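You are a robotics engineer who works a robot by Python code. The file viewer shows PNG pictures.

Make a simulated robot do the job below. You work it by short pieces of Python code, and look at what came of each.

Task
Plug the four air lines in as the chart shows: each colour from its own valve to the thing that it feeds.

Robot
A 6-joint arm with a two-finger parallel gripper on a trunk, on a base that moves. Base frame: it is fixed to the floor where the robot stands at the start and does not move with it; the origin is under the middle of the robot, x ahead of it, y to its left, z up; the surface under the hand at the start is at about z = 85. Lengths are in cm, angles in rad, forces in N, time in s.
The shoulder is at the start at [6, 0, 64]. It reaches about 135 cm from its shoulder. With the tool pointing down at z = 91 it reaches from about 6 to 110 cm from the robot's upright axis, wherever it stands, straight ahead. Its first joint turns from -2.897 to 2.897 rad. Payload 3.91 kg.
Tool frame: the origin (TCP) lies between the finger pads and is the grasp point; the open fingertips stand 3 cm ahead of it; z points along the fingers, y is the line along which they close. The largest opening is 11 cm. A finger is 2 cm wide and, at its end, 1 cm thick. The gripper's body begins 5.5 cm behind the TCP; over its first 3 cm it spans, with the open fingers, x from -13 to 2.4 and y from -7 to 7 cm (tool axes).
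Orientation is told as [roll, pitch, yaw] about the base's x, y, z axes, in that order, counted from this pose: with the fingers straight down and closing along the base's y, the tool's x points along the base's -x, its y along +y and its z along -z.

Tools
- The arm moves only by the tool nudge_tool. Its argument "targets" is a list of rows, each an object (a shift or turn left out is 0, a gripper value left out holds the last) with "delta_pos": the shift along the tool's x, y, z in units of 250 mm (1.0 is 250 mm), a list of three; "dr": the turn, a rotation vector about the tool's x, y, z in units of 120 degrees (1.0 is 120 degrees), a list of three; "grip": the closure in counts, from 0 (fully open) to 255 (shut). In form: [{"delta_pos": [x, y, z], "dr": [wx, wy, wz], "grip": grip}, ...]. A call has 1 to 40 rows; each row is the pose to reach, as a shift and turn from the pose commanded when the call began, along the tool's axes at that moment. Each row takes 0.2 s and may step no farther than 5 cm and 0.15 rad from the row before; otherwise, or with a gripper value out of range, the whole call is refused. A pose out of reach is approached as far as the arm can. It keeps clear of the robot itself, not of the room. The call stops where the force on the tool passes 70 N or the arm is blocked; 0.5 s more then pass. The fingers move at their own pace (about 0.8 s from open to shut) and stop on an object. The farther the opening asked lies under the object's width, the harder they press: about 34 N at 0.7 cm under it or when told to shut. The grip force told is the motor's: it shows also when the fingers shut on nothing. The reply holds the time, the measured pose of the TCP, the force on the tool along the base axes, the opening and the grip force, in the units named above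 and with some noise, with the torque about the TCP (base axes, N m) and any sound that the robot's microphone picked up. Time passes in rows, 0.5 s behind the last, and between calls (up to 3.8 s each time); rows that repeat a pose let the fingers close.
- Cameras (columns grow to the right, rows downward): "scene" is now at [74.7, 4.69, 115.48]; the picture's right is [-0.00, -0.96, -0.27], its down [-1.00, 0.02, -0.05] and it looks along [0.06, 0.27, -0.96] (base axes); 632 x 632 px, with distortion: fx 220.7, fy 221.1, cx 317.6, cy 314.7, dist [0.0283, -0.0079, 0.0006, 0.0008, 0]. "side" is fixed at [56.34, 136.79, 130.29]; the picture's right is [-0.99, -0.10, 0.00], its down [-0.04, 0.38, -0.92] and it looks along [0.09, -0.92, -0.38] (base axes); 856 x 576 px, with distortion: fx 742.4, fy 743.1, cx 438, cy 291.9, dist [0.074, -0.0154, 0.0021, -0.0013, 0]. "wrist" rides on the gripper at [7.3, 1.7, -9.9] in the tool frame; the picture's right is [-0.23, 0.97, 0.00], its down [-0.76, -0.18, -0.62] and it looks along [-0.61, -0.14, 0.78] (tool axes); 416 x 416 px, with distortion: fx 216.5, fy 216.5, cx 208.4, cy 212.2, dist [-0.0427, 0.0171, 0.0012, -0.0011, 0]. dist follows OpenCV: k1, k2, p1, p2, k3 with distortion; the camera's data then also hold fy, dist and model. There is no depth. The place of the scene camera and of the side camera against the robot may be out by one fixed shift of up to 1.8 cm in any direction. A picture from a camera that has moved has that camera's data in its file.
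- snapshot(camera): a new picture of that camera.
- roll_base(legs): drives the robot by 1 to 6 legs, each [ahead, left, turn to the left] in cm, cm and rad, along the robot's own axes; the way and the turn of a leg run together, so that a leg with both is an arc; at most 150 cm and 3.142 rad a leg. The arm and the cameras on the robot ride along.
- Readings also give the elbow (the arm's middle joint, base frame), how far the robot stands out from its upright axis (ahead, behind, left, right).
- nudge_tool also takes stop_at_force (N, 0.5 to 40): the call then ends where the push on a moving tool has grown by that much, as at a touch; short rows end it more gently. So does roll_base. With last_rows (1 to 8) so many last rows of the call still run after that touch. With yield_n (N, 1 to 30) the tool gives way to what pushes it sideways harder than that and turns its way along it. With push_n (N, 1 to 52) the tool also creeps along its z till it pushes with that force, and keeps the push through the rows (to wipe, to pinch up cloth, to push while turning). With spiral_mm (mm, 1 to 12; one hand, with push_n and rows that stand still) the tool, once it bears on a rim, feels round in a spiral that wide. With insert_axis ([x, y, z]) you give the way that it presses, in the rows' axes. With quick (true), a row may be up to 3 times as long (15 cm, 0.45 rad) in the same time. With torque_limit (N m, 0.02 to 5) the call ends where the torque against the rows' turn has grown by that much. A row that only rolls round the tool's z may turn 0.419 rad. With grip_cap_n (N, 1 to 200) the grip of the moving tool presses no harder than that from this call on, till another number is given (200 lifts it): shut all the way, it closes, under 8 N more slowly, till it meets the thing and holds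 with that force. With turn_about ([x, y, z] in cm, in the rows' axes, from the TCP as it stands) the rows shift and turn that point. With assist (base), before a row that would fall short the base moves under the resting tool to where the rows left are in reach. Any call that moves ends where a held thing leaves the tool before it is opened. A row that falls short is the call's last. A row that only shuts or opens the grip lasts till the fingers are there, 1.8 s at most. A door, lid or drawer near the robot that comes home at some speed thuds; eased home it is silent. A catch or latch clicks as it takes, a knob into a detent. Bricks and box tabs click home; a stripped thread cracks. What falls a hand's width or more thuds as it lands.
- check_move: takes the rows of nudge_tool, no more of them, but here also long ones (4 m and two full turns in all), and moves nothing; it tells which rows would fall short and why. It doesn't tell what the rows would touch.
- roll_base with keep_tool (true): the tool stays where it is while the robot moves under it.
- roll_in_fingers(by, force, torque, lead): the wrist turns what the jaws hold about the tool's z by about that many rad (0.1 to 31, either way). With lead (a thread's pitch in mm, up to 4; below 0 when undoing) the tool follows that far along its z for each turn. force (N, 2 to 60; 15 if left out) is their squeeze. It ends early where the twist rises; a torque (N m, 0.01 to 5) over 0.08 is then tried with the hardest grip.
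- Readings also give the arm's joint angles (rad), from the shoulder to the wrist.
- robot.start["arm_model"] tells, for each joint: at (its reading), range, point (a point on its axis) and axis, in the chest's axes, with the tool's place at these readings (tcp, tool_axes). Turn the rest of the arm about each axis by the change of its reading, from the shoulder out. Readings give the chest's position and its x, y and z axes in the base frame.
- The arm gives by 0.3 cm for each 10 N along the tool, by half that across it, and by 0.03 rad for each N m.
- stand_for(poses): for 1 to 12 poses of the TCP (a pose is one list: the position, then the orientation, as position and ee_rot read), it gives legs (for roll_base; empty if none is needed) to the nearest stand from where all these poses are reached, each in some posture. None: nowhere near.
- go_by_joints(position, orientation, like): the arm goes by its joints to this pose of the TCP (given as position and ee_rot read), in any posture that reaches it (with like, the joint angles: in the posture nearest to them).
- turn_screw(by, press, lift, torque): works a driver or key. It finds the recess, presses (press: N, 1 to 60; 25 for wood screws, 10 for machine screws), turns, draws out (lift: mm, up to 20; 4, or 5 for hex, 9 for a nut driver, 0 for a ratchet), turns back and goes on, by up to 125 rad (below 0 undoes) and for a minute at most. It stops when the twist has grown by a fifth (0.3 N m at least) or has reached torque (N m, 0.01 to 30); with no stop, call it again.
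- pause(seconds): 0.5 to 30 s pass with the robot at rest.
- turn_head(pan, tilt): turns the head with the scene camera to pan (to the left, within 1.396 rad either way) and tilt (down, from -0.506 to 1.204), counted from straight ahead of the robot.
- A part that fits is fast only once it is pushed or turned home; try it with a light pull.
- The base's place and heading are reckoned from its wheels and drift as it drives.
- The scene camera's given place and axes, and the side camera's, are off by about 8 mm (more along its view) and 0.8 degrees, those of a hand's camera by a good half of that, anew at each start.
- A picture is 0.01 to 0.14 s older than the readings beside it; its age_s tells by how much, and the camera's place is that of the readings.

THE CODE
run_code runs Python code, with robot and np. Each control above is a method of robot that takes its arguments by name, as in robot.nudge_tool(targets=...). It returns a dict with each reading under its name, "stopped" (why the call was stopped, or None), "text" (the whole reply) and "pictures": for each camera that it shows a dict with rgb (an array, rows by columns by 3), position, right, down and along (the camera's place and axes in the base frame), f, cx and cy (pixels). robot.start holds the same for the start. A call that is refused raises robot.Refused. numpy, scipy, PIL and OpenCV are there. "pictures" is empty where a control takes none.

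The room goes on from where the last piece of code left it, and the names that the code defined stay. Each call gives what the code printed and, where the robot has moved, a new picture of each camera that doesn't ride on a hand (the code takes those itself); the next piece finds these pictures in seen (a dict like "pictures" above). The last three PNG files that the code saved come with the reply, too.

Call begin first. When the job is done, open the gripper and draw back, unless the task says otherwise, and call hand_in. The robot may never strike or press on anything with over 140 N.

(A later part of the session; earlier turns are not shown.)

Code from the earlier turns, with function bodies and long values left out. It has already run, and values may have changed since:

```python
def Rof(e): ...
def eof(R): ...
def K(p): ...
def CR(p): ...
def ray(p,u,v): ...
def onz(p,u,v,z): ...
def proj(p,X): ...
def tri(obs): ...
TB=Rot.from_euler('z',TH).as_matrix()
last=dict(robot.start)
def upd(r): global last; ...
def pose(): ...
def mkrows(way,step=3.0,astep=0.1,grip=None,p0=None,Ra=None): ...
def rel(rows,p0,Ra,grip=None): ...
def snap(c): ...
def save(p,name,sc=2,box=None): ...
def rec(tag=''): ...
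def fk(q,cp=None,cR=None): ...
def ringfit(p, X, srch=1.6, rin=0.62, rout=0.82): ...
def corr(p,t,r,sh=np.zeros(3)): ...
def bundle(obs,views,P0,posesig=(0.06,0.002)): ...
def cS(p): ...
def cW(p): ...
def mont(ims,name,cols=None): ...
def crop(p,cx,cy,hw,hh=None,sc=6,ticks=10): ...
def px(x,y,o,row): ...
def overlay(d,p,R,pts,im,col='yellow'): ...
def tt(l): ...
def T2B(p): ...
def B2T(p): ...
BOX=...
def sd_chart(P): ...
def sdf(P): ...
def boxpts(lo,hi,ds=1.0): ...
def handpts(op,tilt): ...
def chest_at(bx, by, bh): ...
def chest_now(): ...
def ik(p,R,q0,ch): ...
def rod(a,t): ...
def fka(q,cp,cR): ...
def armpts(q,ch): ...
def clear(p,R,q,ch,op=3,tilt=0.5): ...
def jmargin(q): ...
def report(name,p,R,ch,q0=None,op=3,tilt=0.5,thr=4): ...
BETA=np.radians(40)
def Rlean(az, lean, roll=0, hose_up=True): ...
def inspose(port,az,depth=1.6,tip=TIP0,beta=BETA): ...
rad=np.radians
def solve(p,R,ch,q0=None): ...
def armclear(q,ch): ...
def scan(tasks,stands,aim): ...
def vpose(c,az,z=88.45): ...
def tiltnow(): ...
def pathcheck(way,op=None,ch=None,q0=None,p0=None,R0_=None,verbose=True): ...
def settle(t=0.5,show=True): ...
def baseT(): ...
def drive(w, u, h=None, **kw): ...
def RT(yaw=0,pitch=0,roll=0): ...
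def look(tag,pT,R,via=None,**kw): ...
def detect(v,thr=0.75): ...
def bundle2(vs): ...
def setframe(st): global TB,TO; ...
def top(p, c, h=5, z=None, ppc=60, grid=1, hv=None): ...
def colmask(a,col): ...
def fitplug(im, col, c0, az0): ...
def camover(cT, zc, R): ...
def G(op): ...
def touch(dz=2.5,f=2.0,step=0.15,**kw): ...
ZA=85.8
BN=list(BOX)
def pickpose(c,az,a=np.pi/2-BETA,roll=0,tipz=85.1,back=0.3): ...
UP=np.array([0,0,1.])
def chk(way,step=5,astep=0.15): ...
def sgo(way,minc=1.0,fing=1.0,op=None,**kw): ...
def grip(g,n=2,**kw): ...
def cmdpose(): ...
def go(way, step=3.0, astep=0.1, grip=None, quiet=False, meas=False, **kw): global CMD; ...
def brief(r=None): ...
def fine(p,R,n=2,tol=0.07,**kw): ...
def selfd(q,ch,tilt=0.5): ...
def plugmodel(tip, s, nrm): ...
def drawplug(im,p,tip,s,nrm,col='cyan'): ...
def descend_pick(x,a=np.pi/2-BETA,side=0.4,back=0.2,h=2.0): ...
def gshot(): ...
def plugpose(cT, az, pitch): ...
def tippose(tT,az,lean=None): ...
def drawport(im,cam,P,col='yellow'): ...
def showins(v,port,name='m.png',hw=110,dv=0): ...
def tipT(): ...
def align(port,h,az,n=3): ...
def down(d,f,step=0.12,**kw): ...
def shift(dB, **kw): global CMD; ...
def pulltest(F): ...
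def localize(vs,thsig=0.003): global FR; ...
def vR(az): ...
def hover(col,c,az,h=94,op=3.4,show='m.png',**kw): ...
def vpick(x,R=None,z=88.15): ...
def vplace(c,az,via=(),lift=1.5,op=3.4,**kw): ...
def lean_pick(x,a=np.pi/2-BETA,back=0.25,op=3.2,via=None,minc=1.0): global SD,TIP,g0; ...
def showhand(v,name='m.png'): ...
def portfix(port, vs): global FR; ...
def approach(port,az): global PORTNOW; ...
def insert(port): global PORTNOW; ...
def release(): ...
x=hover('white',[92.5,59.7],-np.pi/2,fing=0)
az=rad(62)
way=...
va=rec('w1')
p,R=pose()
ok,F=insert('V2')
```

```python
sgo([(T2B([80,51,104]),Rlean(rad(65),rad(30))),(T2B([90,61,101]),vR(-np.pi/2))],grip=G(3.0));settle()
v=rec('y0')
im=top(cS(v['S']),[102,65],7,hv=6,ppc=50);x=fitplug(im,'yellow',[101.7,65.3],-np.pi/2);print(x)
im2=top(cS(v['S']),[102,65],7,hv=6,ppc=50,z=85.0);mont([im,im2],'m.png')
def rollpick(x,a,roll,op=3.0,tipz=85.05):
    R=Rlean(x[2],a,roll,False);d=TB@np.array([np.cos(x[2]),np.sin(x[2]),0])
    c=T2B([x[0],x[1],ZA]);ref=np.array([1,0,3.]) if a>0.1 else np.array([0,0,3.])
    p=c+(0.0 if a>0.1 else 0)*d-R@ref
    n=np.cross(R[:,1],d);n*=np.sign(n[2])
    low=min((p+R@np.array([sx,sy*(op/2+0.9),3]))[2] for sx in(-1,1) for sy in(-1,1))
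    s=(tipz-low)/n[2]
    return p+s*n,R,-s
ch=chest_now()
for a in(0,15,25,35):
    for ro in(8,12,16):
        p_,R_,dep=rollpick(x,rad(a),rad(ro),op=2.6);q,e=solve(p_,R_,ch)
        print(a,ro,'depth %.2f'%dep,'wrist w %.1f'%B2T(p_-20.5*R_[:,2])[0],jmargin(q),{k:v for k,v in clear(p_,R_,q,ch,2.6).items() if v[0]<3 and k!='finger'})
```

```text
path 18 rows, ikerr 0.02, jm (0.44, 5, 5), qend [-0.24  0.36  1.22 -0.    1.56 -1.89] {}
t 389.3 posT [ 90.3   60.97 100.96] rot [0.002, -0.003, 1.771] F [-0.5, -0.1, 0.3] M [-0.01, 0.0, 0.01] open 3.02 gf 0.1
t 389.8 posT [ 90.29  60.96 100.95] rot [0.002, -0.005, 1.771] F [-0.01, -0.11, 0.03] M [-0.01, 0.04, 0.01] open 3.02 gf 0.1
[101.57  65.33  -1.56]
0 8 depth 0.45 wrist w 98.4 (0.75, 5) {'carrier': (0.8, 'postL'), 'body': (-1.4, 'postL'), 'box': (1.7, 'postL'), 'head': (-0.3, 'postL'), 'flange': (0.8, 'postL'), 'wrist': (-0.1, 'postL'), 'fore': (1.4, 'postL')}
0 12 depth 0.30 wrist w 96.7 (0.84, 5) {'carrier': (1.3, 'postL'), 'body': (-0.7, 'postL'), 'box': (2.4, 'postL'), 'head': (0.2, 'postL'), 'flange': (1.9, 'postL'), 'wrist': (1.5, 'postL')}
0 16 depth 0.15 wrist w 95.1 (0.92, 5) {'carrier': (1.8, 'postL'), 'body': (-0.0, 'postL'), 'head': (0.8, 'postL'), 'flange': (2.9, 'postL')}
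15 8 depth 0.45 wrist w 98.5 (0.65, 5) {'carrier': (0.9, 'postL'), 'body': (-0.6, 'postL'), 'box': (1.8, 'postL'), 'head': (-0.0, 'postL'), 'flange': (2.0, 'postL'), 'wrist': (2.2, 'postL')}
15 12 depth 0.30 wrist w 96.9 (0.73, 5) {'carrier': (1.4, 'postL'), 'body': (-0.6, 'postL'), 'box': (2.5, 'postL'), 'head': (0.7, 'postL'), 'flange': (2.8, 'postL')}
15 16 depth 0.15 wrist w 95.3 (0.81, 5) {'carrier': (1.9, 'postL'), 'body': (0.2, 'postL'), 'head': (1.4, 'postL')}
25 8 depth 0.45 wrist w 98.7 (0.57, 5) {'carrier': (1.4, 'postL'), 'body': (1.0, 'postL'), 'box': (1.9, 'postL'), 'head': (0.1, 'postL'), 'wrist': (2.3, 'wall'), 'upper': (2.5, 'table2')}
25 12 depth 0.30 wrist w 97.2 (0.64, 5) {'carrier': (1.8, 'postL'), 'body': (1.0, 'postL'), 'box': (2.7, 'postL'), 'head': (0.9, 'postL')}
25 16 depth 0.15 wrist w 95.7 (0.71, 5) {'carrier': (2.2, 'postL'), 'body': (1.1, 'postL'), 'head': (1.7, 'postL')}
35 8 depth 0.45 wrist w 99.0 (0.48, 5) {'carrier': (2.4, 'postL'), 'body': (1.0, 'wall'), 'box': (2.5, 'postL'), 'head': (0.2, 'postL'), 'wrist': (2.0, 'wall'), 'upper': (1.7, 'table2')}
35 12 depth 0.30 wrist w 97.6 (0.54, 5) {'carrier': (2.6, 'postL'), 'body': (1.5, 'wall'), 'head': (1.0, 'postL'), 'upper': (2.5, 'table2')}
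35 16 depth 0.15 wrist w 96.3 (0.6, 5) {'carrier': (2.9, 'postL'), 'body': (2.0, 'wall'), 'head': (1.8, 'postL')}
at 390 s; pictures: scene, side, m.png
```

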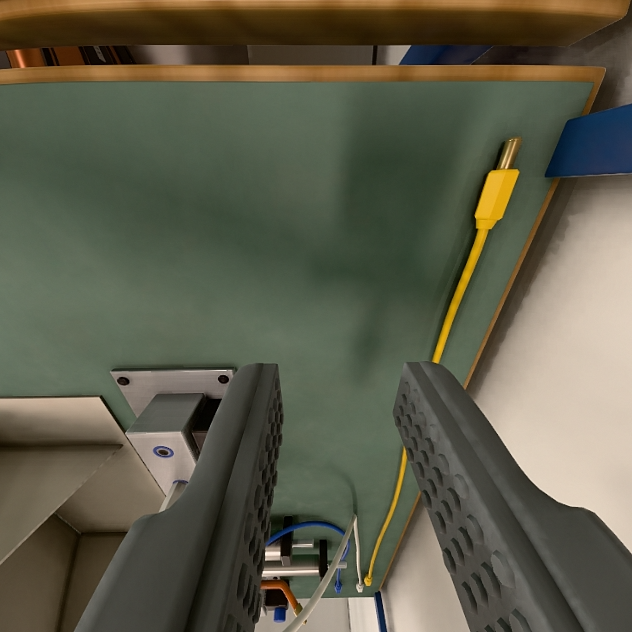

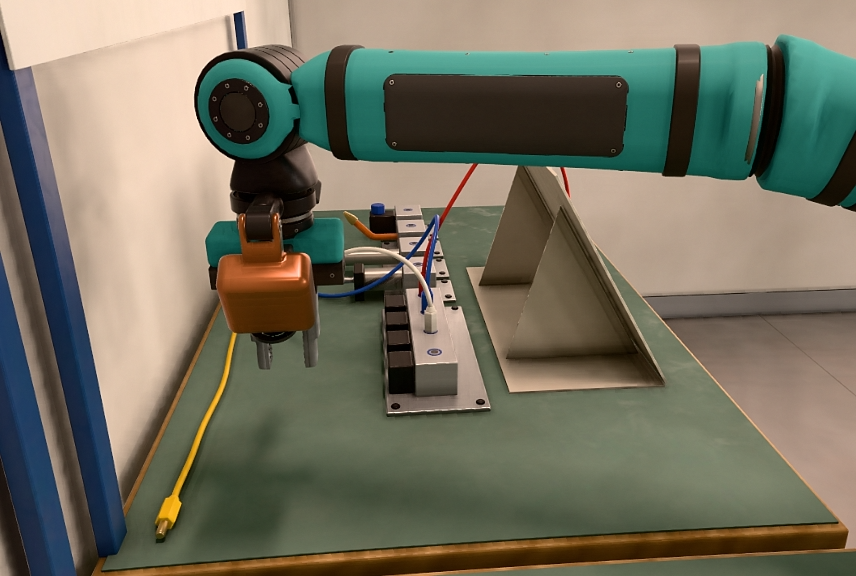

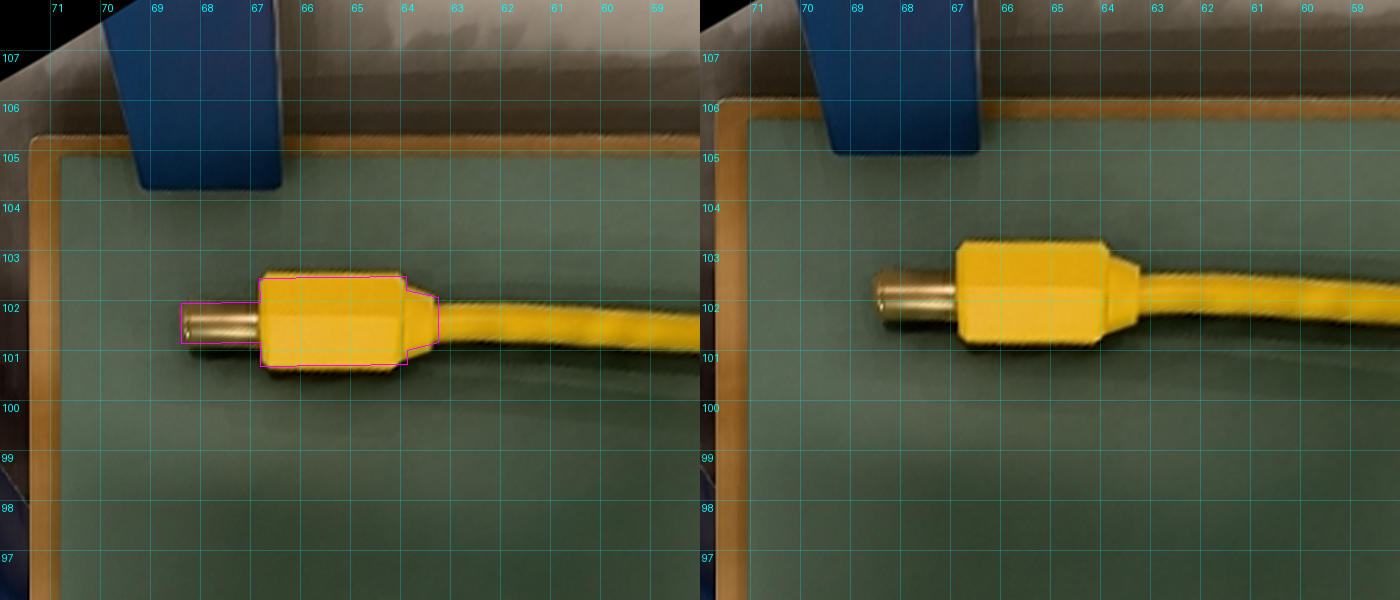

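```python
BOX['postL'][0][0]=104.8;BOX['postL'][0][1]=66.3
BL=np.array([BOX[n][0] for n in BN],float)
pp,Rp,dep=rollpick(x,rad(30),rad(13),op=2.8);print(dep)
W_=TB[:,0]
sgo([(pp+6*UP-4*W_,Rp),(pp+3*UP-0.3*W_,Rp)],op=2.8,grip=G(2.8),step=1.2);fine(pp+2.2*UP,Rp,tol=0.12)
pathcheck([(pp,Rp)]);v=rec('y1');save(v['W'],'w.png',2)
im=top(cS(v['S']),[102,65],6,hv=4,ppc=50);x2=fitplug(im,'yellow',x[:2],x[2]);print(x2);im.save('m.png')
```

```text
0.2387312412562373
path 14 rows, ikerr 0.01, jm (0.46, 5, 0), qend [-0.2   0.53  1.19  0.57  1.44 -2.09] {'finger': (1.2, 'postL', 13), 'carrier': (2.7, 'postL', 13), 'body': (2.0, 'postL', 13), 'box': (3.6, 'postL', 13), 'head': (1.7, 'postL', 13), 'upper': (3.5, 'table2', 13)}
t 393.2 posT [100.78  64.57  91.72] rot [-0.259, -0.512, 1.904] F [-0.6, -0.4, -0.2] M [0.02, 0.0, 0.0] open 2.81 gf 0.1
path 2 rows, ikerr 0.01, jm (0.59, 5, 0), qend [-0.2   0.54  1.23  0.58  1.4  -2.11] {'finger': (0.0, 'table', 1), 'carrier': (2.4, 'postL', 0), 'body': (1.7, 'wall', 0), 'box': (3.2, 'postL', 0), 'head': (1.4, 'postL', 0), 'wrist': (3.9, 'wall', 0), 'upper': (3.2, 'table2', 1)}
[101.49  65.28  -1.56]
at 395 s; pictures: scene, side, w.png, m.png
```

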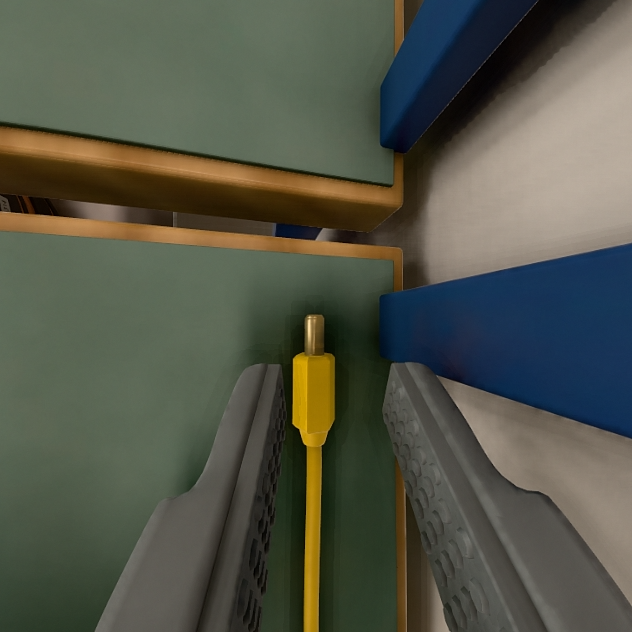

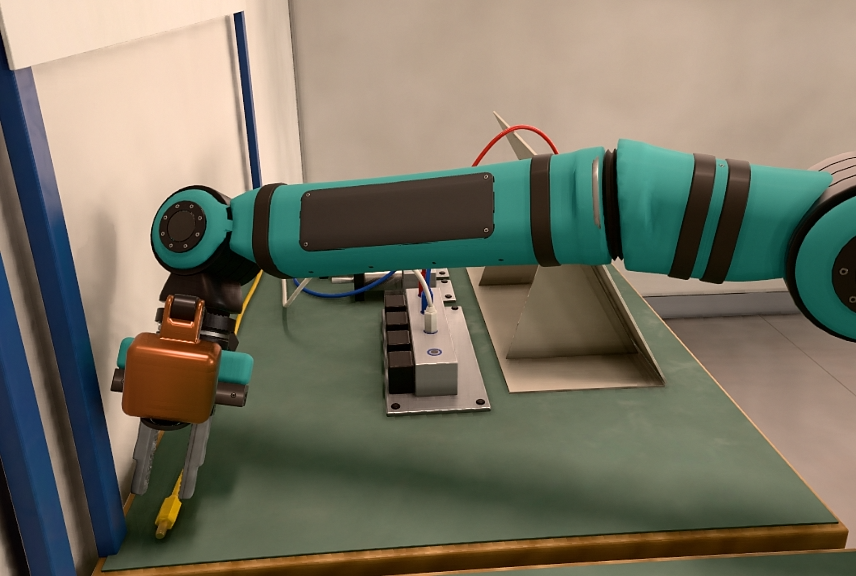

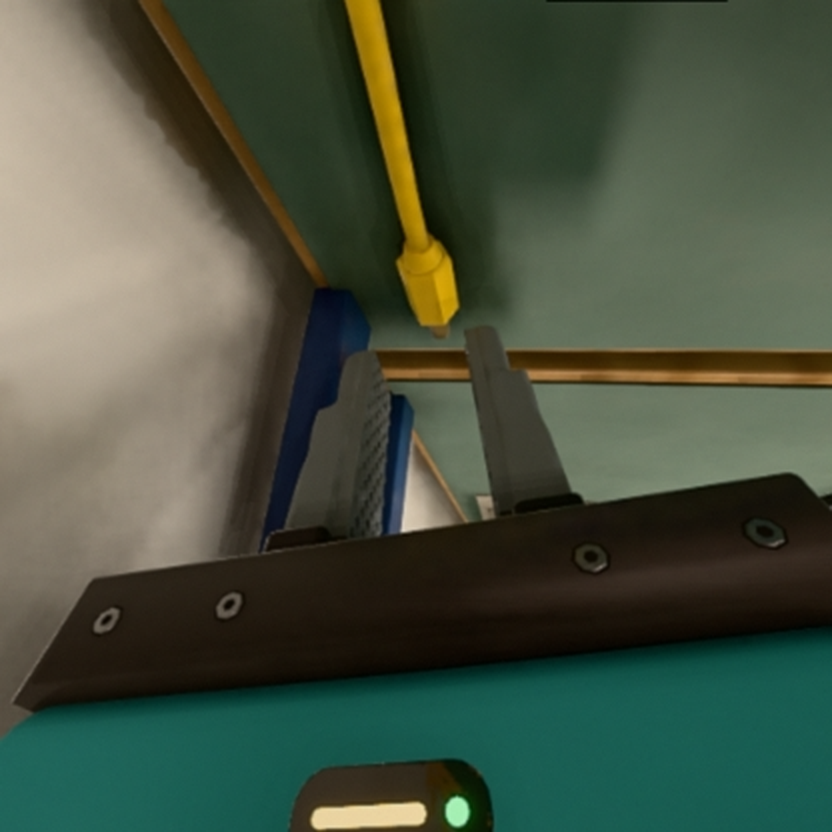

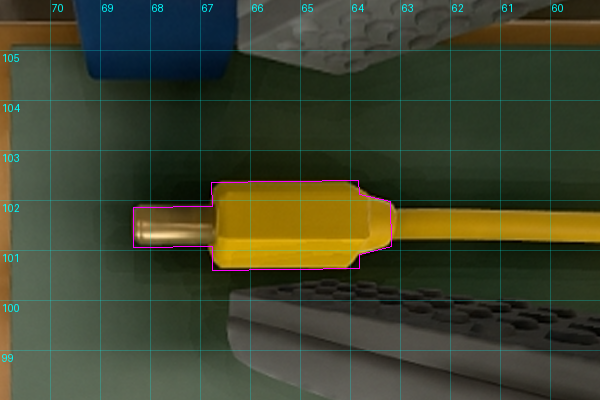

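```python
pm,Rm=pose();go([(pm-1.5*UP,Rm)],step=0.4,stop_at_force=4,meas=True)
pm,Rm=pose();go([(pm-1.3*UP,Rm)],step=0.12,stop_at_force=4,meas=True)
grip(255,grip_cap_n=7)
if last['opening']>1.3:
    pm,Rm=pose()
    go([(pm+0.25*UP-1*W_,Rm),(pm+0.25*UP+TB@[-10.5,-1.3,0],Rm)],step=0.6,meas=True,stop_at_force=8)
settle()
```

```text
t 396.3 posT [100.87  64.72  89.24] rot [-0.26, -0.509, 1.913] F [0.8, 0.3, -0.1] M [0.03, 0.01, -0.02] open 2.81 gf 0.0
t 398.7 posT [100.77  64.67  88.58] rot [-0.256, -0.51, 1.911] F [1.0, 0.2, 0.3] M [0.01, -0.01, -0.01] open 2.81 gf 0.0
    ["stopped in row 10: the force on the tool changed by as much as was asked; the commanded pose now lies on the row's line, as far along as the tool got"]
t 400.1 posT [100.81  64.55  88.47] rot [-0.259, -0.509, 1.913] F [0.0, 0.07, 0.05] M [0.03, 0.02, -0.02] open 1.61 gf 3.7
t 404.9 posT [90.25 63.33 88.82] rot [-0.259, -0.509, 1.913] F [0.4, 0.3, -0.1] M [-0.01, -0.01, 0.0] open 1.6 gf 6.1
t 405.6 posT [90.26 63.33 88.8 ] rot [-0.259, -0.509, 1.913] F [0.15, -0.13, -0.45] M [-0.02, -0.02, 0.01] open 1.6 gf 6.3
at 406 s; pictures: scene, side
```

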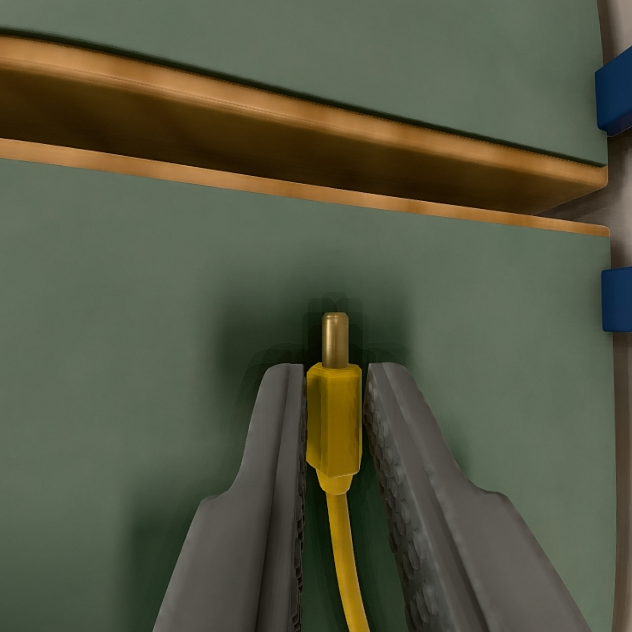

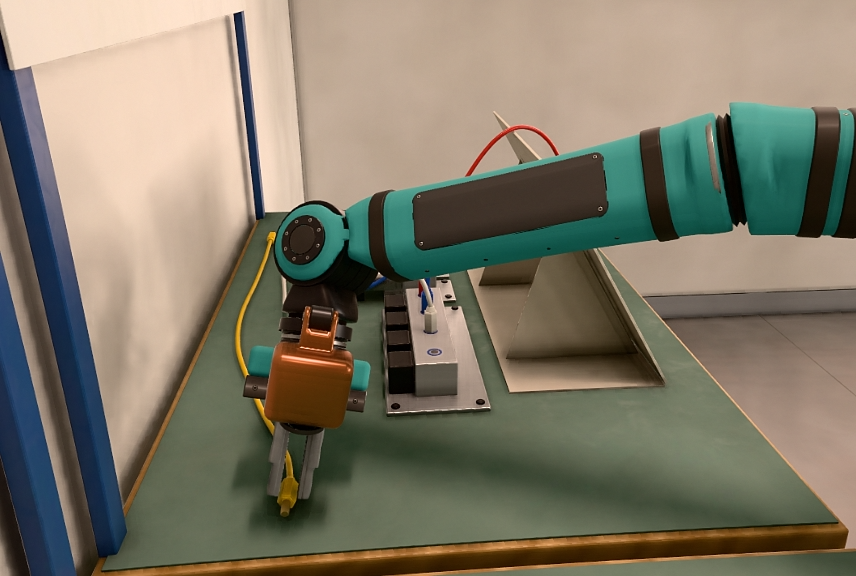

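```python
pm,Rm=pose()
sgo([(pm+TB@[-4,0.5,0.1],Rm),(pm+TB@[0,0.7,0.1],Rm),(pm+TB@[0,0.7,-0.2],Rm)],step=0.7,fing=-0.3)
grip(G(3.4))
pm,Rm=pose();go([(pm+4*UP,Rm)],step=1)
x=hover('yellow',[91,64.5],rad(-85),fing=0)
```

```text
path 7 rows, ikerr 0.02, jm (0.65, 5, 0), qend [-0.14  0.37  1.49  0.58  1.35 -2.21] {'finger': (0.2, 'table', 6)}
t 410.6 posT [90.28 64.2  88.73] rot [-0.258, -0.511, 1.913] F [0.2, 0.7, 0.7] M [0.0, 0.0, 0.0] open 1.6 gf 6.6
t 411.3 posT [90.31 64.23 88.56] rot [-0.258, -0.511, 1.911] F [-0.27, 0.27, -0.07] M [0.02, -0.01, -0.01] open 3.37 gf 0.1
t 412.6 posT [90.42 64.28 92.57] rot [-0.258, -0.508, 1.91] F [-0.2, 0.3, -0.4] M [-0.02, 0.0, 0.0] open 3.37 gf 0.0
path 10 rows, ikerr 0.00, jm (0.57, 5, 9), qend [-0.27  0.38  1.33  0.    1.43 -1.95] {}
t 414.3 posT [91.23 62.99 93.91] rot [0.0, 0.003, 1.853] F [1.9, 0.5, 0.2] M [0.0, 0.0, 0.02] open 3.37 gf 0.1
yellow [90.94 64.94] az deg -93.59591041827908
at 415 s; pictures: scene, side, m.png
```

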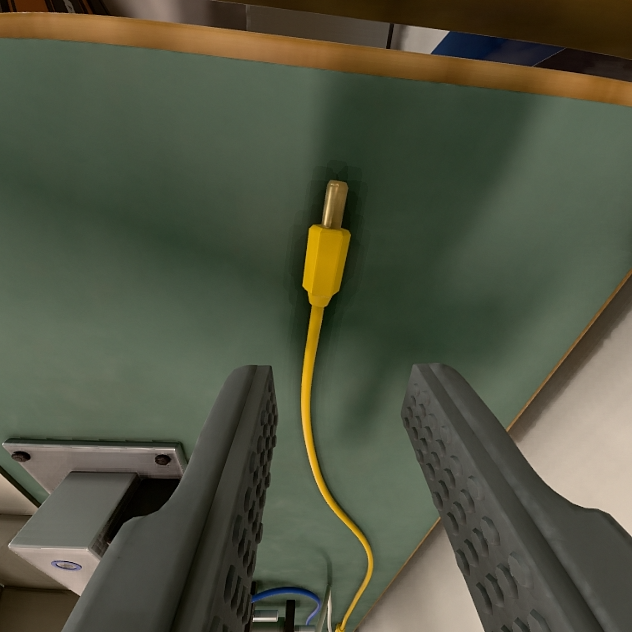

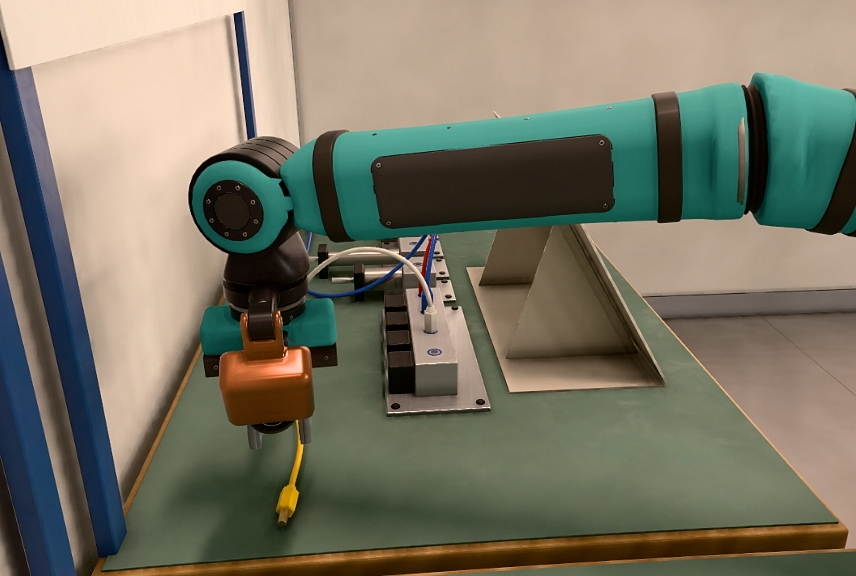

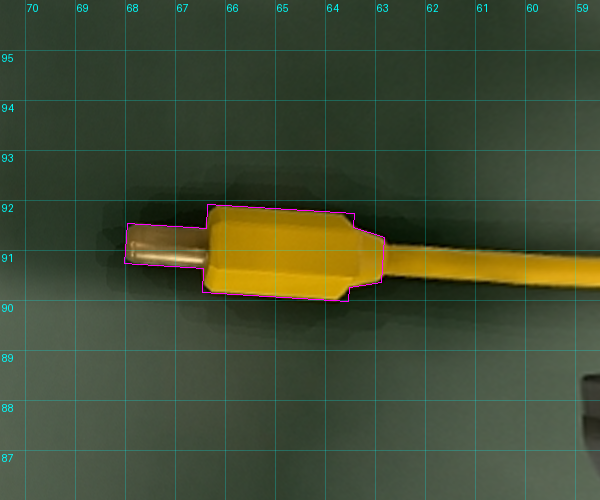

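```python
PORTNOW='V1'
lean_pick(x)
showhand(rec('g1'))
```

```text
path 18 rows, ikerr 0.01, jm (0.33, 5, 15), qend [-0.09  0.49  1.4   0.78  1.65 -2.08] {'finger': (-0.1, 'table', 17), 'carrier': (3.4, 'table', 17), 'wcam': (1.6, 'table', 17)}
t 424.7 posT [90.86 63.   87.64] rot [0.0, -0.874, 1.704] F [0.2, 0.7, 2.0] M [0.05, -0.02, -0.01] open 3.18 gf 0.1
    ["stopped in row 12: the force on the tool changed by as much as was asked; the commanded pose now lies on the row's line, as far along as the tool got"]
tip-port [15.68 23.31 -4.34] F [-0.14  0.72  2.34] M [0.07, -0.01, 0.01] open 3.19 []
corner z 84.95 off planned (tool y, along hose) -0.04 0.03
t 427.6 posT [90.83 62.97 87.64] rot [0.003, -0.874, 1.703] F [0.43, 0.63, 2.12] M [0.02, -0.01, 0.01] open 1.64 gf 10.0
t 428.0 posT [90.83 62.97 87.64] rot [0.002, -0.876, 1.7] F [0.24, -0.84, 1.26] M [0.04, 0.01, 0.0] open 1.59 gf 19.4
TIP [-1.8   0.    5.04] SD [-0.64  0.    0.77]
t 429.7 posT [90.75 63.01 89.73] rot [0.002, -0.875, 1.701] F [-0.4, 0.5, -1.0] M [0.0, 0.02, 0.0] open 1.59 gf 19.3
t 430.2 posT [90.76 63.01 89.72] rot [0.003, -0.876, 1.703] F [0.08, 0.03, 0.38] M [-0.01, 0.04, 0.02] open 1.59 gf 19.5
at 430 s; pictures: scene, side, m.png
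```

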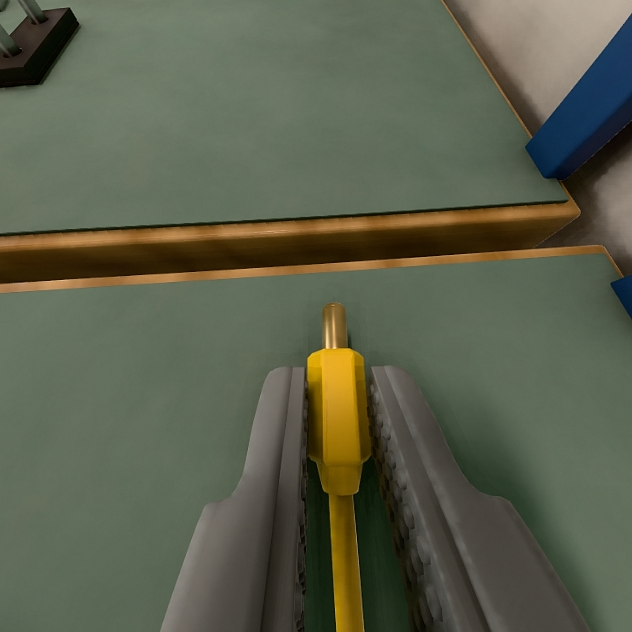

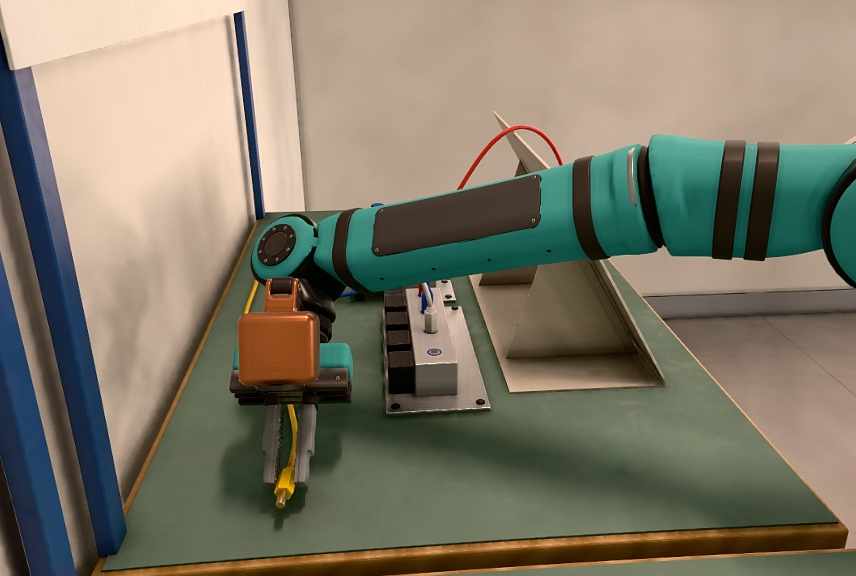

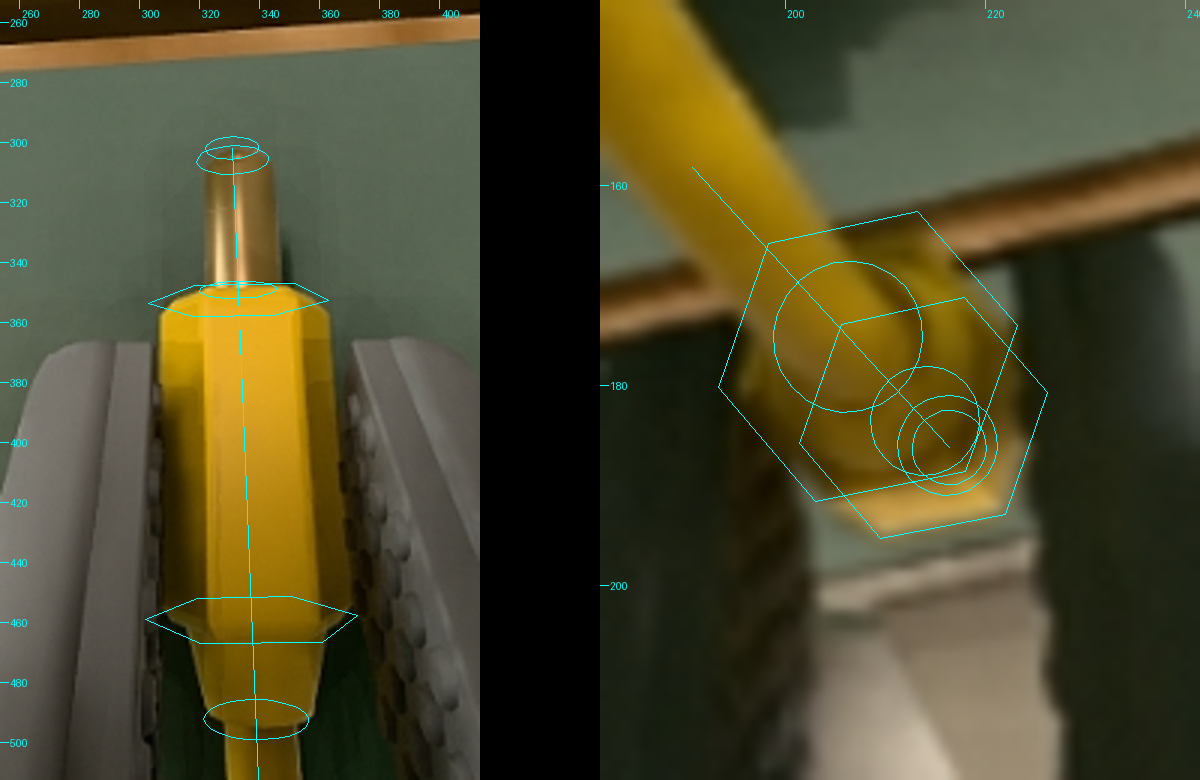

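```python
TIP=np.array([-1.74,0,5.02]);SD=np.array([-np.sin(BETA),0,np.cos(BETA)])
az=rad(70)
way=[plugpose([92,61,93],rad(90),rad(-25)),plugpose([92,55,98],rad(90),0),tippose([89,49,100],rad(85),rad(30)),tippose([82,46,99],rad(75)),tippose([75.5,44.6,97],az)]
pathcheck(way+[tippose([75.5,44.6,88.5],az)])
sgo(way,step=1.2,astep=0.06);settle(0.5)
va=rec('w1');save(va['W'],'w.png',2)
approach('V1',az)
```

```text
path 41 rows, ikerr 0.02, jm (0.34, 5, 0), qend [-0.18  0.24  1.62 -0.72  1.33 -1.41] {'finger': (0.3, 'valves', 40)}
path 35 rows, ikerr 0.01, jm (0.34, 5, 0), qend [-0.18  0.22  1.49 -0.7   1.44 -1.51] {'finger': (2.7, 'table', 0)}
t 438.1 posT [ 76.2   46.39 102.  ] rot [0.007, 0.702, 1.425] F [0.9, 0.2, 0.4] M [0.01, 0.0, 0.0] open 1.59 gf 19.4
t 438.7 posT [ 76.21  46.42 102.04] rot [0.006, 0.7, 1.426] F [0.11, 0.0, -0.59] M [0.04, 0.0, 0.0] open 1.59 gf 19.2
path 2 rows, ikerr 0.01, jm (0.58, 5, 0), qend [-0.17  0.22  1.52 -0.71  1.41 -1.49] {}
path 2 rows, ikerr 0.01, jm (0.61, 5, 0), qend [-0.17  0.23  1.55 -0.71  1.39 -1.46] {}
ring 0.93 [-0.02  0.   -0.  ]
ring 0.94 [-0.02  0.   -0.  ]
tip - port [0.03 0.05 0.68] axis [-0.   -0.01 -1.  ]
at 446 s; pictures: scene, side, w.png, m.png
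```

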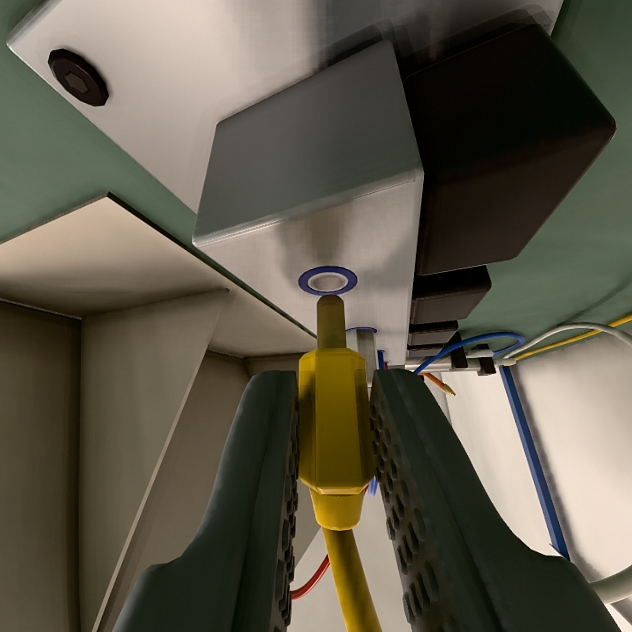

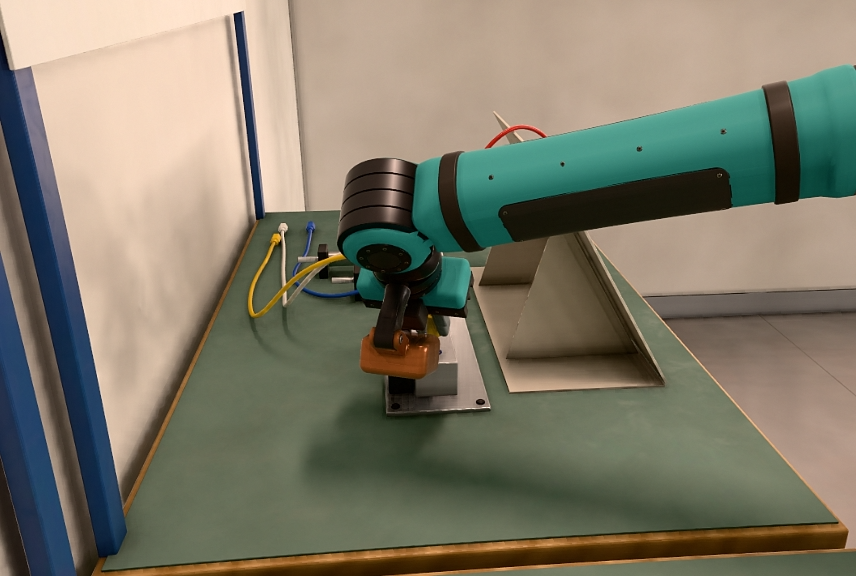

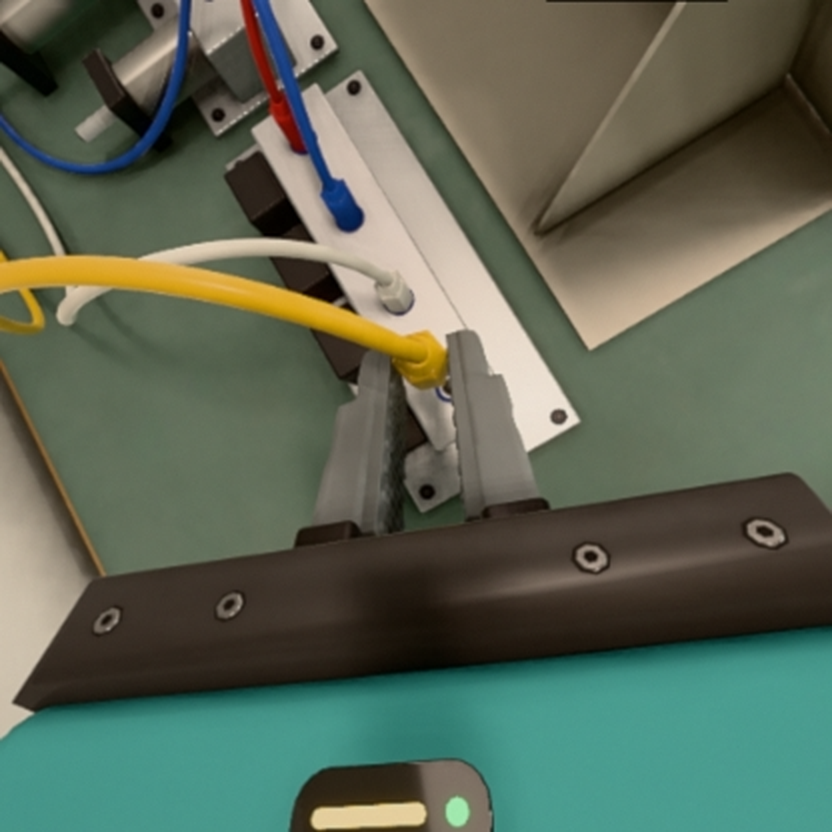

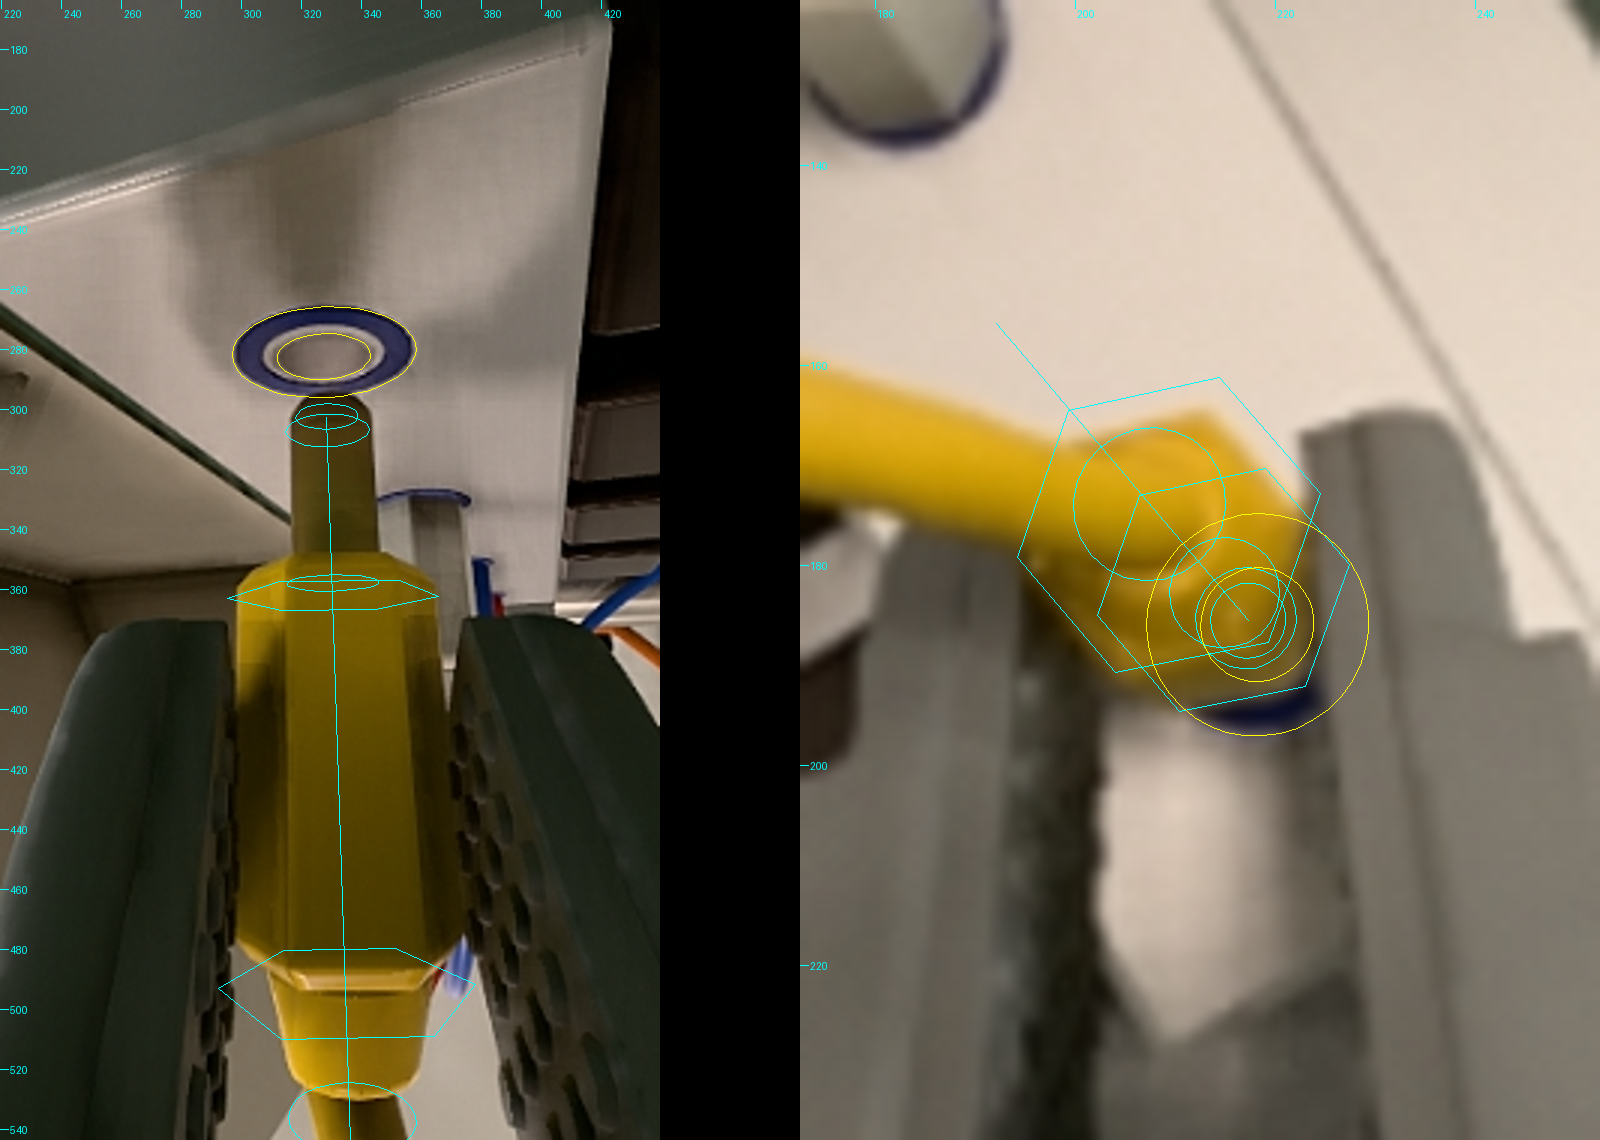

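```python
p,R=pose();shift(0.06*R[:,1])
ok,F=insert('V1');print(ok)
if ok and pulltest(F):
    print('holds');release()
    sgo([(T2B([76,57,106]),Rlean(rad(70),rad(30))),(T2B([70,62,116]),RT(0.3,0))])
    upd(robot.turn_head(pan=0,tilt=0.0));settle();v=rec('ov');save(v['S'],'s.png',2)
```

```text
tip-port [-0.07  0.01  0.65] F [ 0.39  0.14 -0.63] M [0.05, 0.02, 0.0] open 1.59 []
tip-port [-0.09  0.11  0.45] F [-0.12  0.24 -0.87] M [0.04, 0.03, -0.02] open 1.59 []
tip-port [-0.11  0.1   0.15] F [ 0.23  0.3  -0.22] M [-0.01, 0.03, 0.02] open 1.59 []
tip-port [-0.17  0.05 -0.  ] F [-0.19  0.13 -0.27] M [-0.03, 0.02, -0.01] open 1.59 []
tip-port [-0.01  0.06 -0.1 ] F [-0.05 -1.06  1.03] M [-0.06, 0.06, 0.0] open 1.59 []
tip-port [-0.05  0.03 -0.5 ] F [ 1.6  -2.59  2.08] M [-0.15, -0.01, 0.03] open 1.59 []
tip-port [ 0.01 -0.04 -0.63] F [ 0.78 -1.66  4.53] M [-0.2, 0.01, -0.01] open 1.59 []
tip-port [ 0.    0.15 -0.79] F [ 0.9  -1.62  3.25] M [-0.12, 0.02, 0.03] open 1.59 []
tip-port [-0.    0.04 -1.  ] F [ 1.13 -1.76  4.54] M [-0.18, -0.04, 0.03] open 1.59 []
tip-port [-0.1   0.01 -1.03] F [ 1.59 -2.2   7.66] M [-0.21, -0.04, 0.06] open 1.59 []
tip-port [-0.12  0.09 -1.16] F [ 1.34 -0.91 11.31] M [-0.25, -0.03, 0.08] open 1.59 []
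tip-port [-0.02  0.07 -1.59] F [ 0.92 -1.79  9.6 ] M [-0.27, 0.02, 0.04] open 1.59 ['heard: snap']
tip-port [-0.12  0.06 -1.66] F [-1.29 -0.04  9.63] M [-0.17, 0.14, -0.01] open 1.59 []
True
tip-port [-0.12  0.07 -1.67] F [-2.02  1.84 -0.05] M [0.08, 0.13, -0.04] open 1.59 []
tip-port [-0.12  0.07 -1.67] F [-1.75  2.03 -0.62] M [0.1, 0.08, -0.05] open 1.59 []
tip-port [-0.11  0.05 -1.67] F [-2.49  2.32 -3.35] M [0.19, 0.11, -0.07] open 1.59 []
tip-port [-0.11  0.06 -1.67] F [-2.69  2.79 -6.  ] M [0.21, 0.09, -0.03] open 1.59 []
tip-port [-0.1   0.06 -1.67] F [-3.11  1.15 -3.6 ] M [0.16, 0.1, -0.08] open 1.59 []
holds
t 470.0 posT [76.08 46.43 93.36] rot [0.008, 0.692, 1.425] F [-0.12, -0.38, 0.02] M [-0.03, -0.01, -0.01] open 3.4 gf 0.1
path 6 rows, ikerr 0.02, jm (0.56, 5, 5), qend [-0.22  0.22  1.52 -0.7   1.45 -1.46] {'finger': (1.2, 'valves', 0)}
t 473.0 posT [ 77.34  49.37 100.46] rot [-0.002, 0.693, 1.418] F [-0.3, 0.6, -0.8] M [-0.04, -0.03, -0.01] open 3.4 gf 0.1
path 25 rows, ikerr 0.02, jm (0.27, 5, 19), qend [-0.16  0.06  1.34  0.    1.74 -0.7 ] {}
t 476.5 posT [ 69.91  62.04 116.09] rot [-0.009, 0.002, 0.501] F [0.4, 0.6, 0.0] M [-0.01, -0.01, 0.02] open 3.4 gf 0.1
t 478.3 posT [ 69.93  62.08 116.06] rot [-0.009, 0.0, 0.502] F [0.3, -0.11, 0.19] M [0.0, -0.01, -0.04] open 3.4 gf 0.1
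at 478 s; pictures: scene, side, s.png
```

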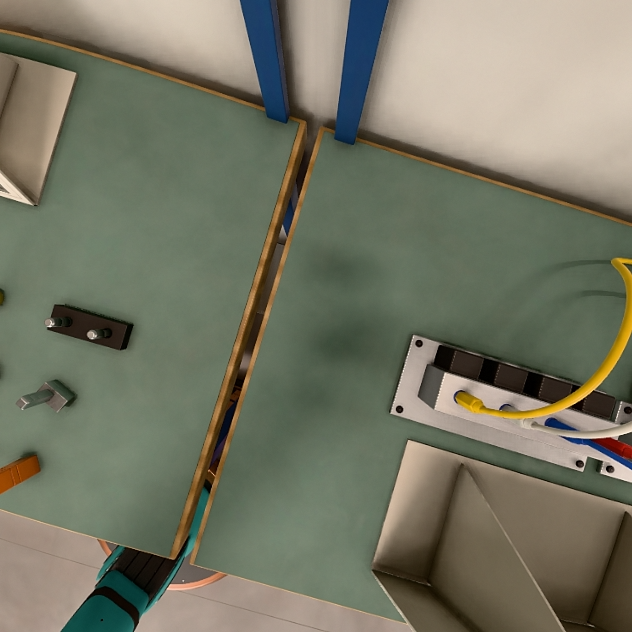

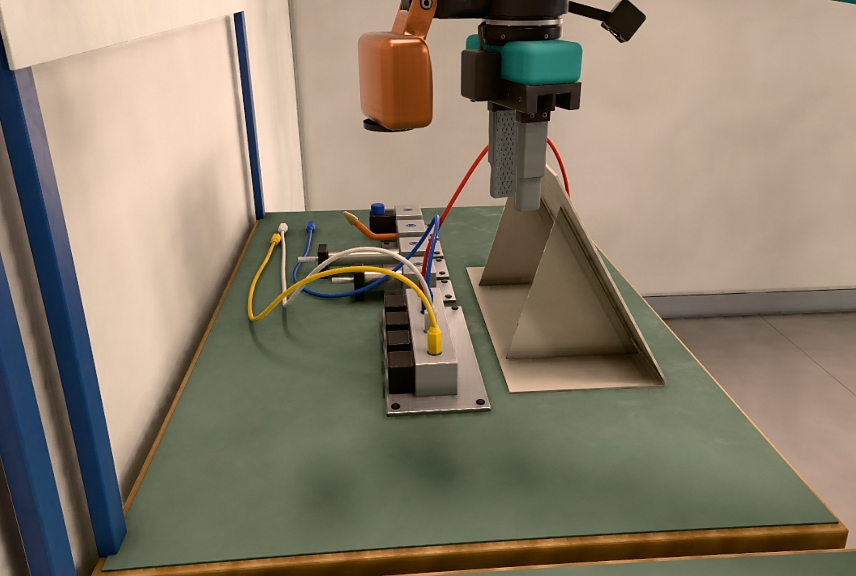

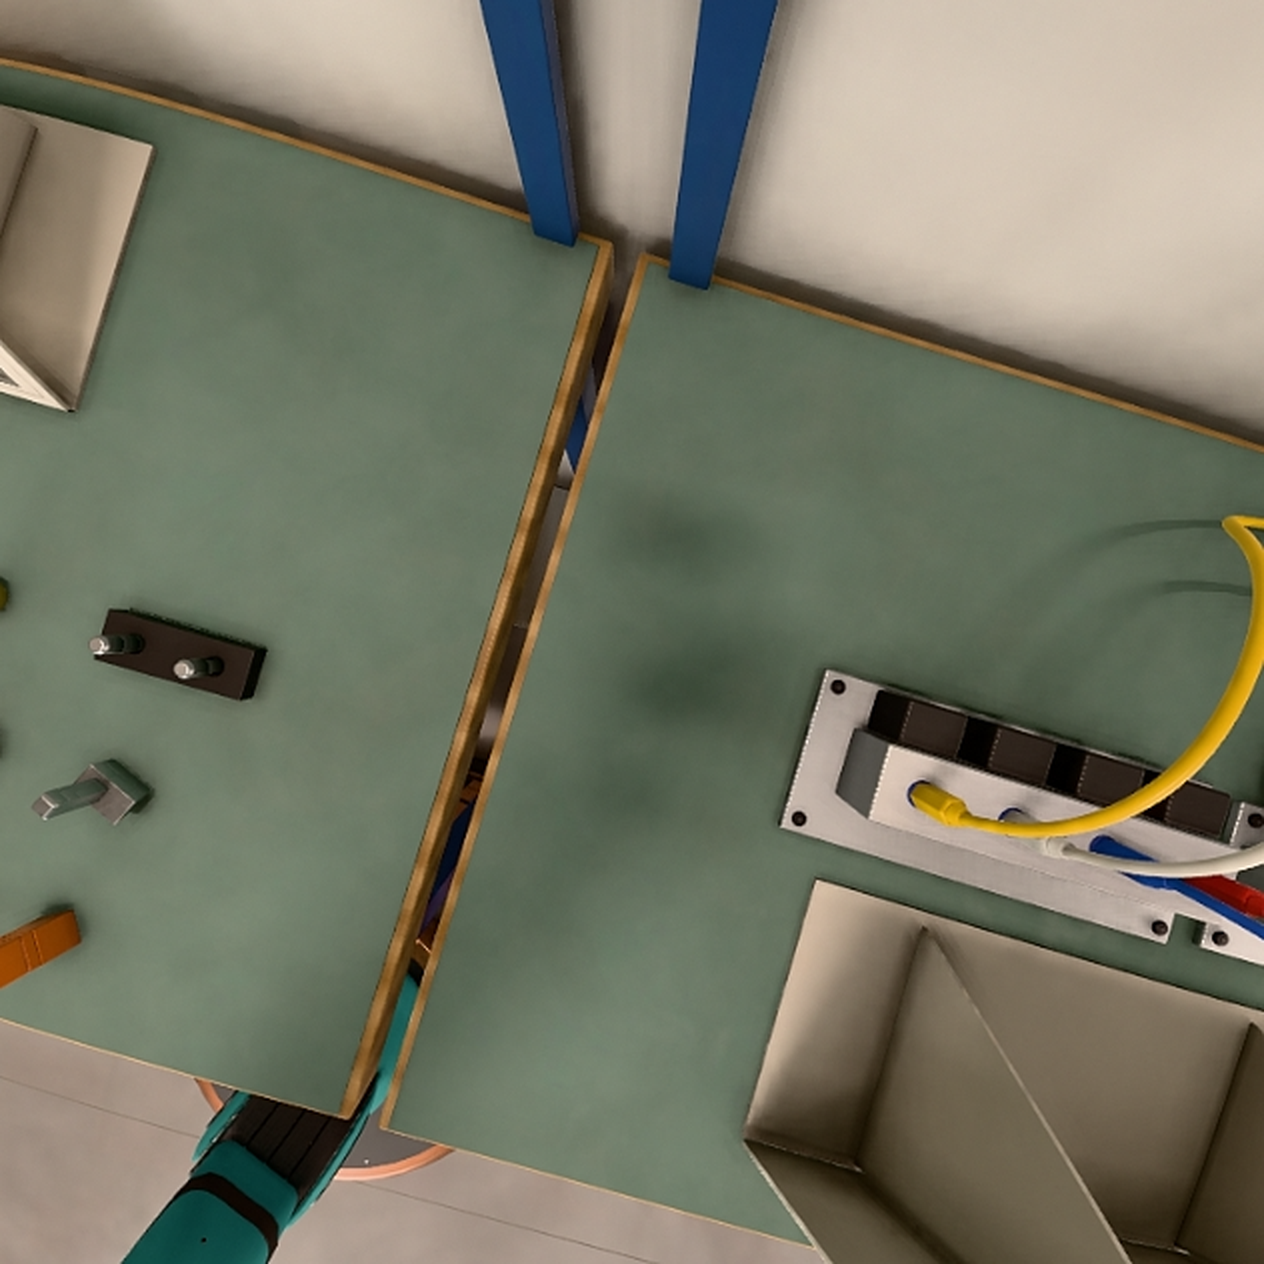

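```python
sgo([(T2B([55,68,122]),RT(0.0,0)),(T2B([38,72,122]),RT(-0.5,0))])
drive(0,89);CMD=None
drive(1,-32,0.3);CMD=None
settle();v=rec('r0');save(v['S'],'s.png',2)
```

```text
path 24 rows, ikerr 0.02, jm (0.08, 5, 23), qend [-0.04 -0.45  1.67  0.    1.92 -0.02] {}
t 481.4 posT [ 37.91  72.   121.79] rot [0.001, -0.006, -0.296] F [-0.3, 0.8, 0.0] M [0.0, 0.02, -0.01] open 3.4 gf 0.0
t 482.6 posT [ 29.46  71.59 121.81] rot [0.001, -0.006, -0.296] F [0.0, -0.1, -0.1] M [-0.02, 0.03, -0.01] open 3.4 gf 0.2
base [-0.54 88.73 -0.56]
t 490.9 posT [ 33.43 -21.37 121.9 ] rot [0.0, -0.008, 0.556] F [-0.4, -0.9, -0.3] M [-0.02, 0.0, -0.01] open 3.4 gf 0.0
base [  1.05 -32.5    0.29]
t 491.4 posT [ 33.42 -21.38 121.9 ] rot [0.002, -0.008, 0.556] F [-0.09, -0.09, -0.24] M [-0.04, -0.02, -0.03] open 3.4 gf 0.0
at 491 s; pictures: scene, side, s.png
```

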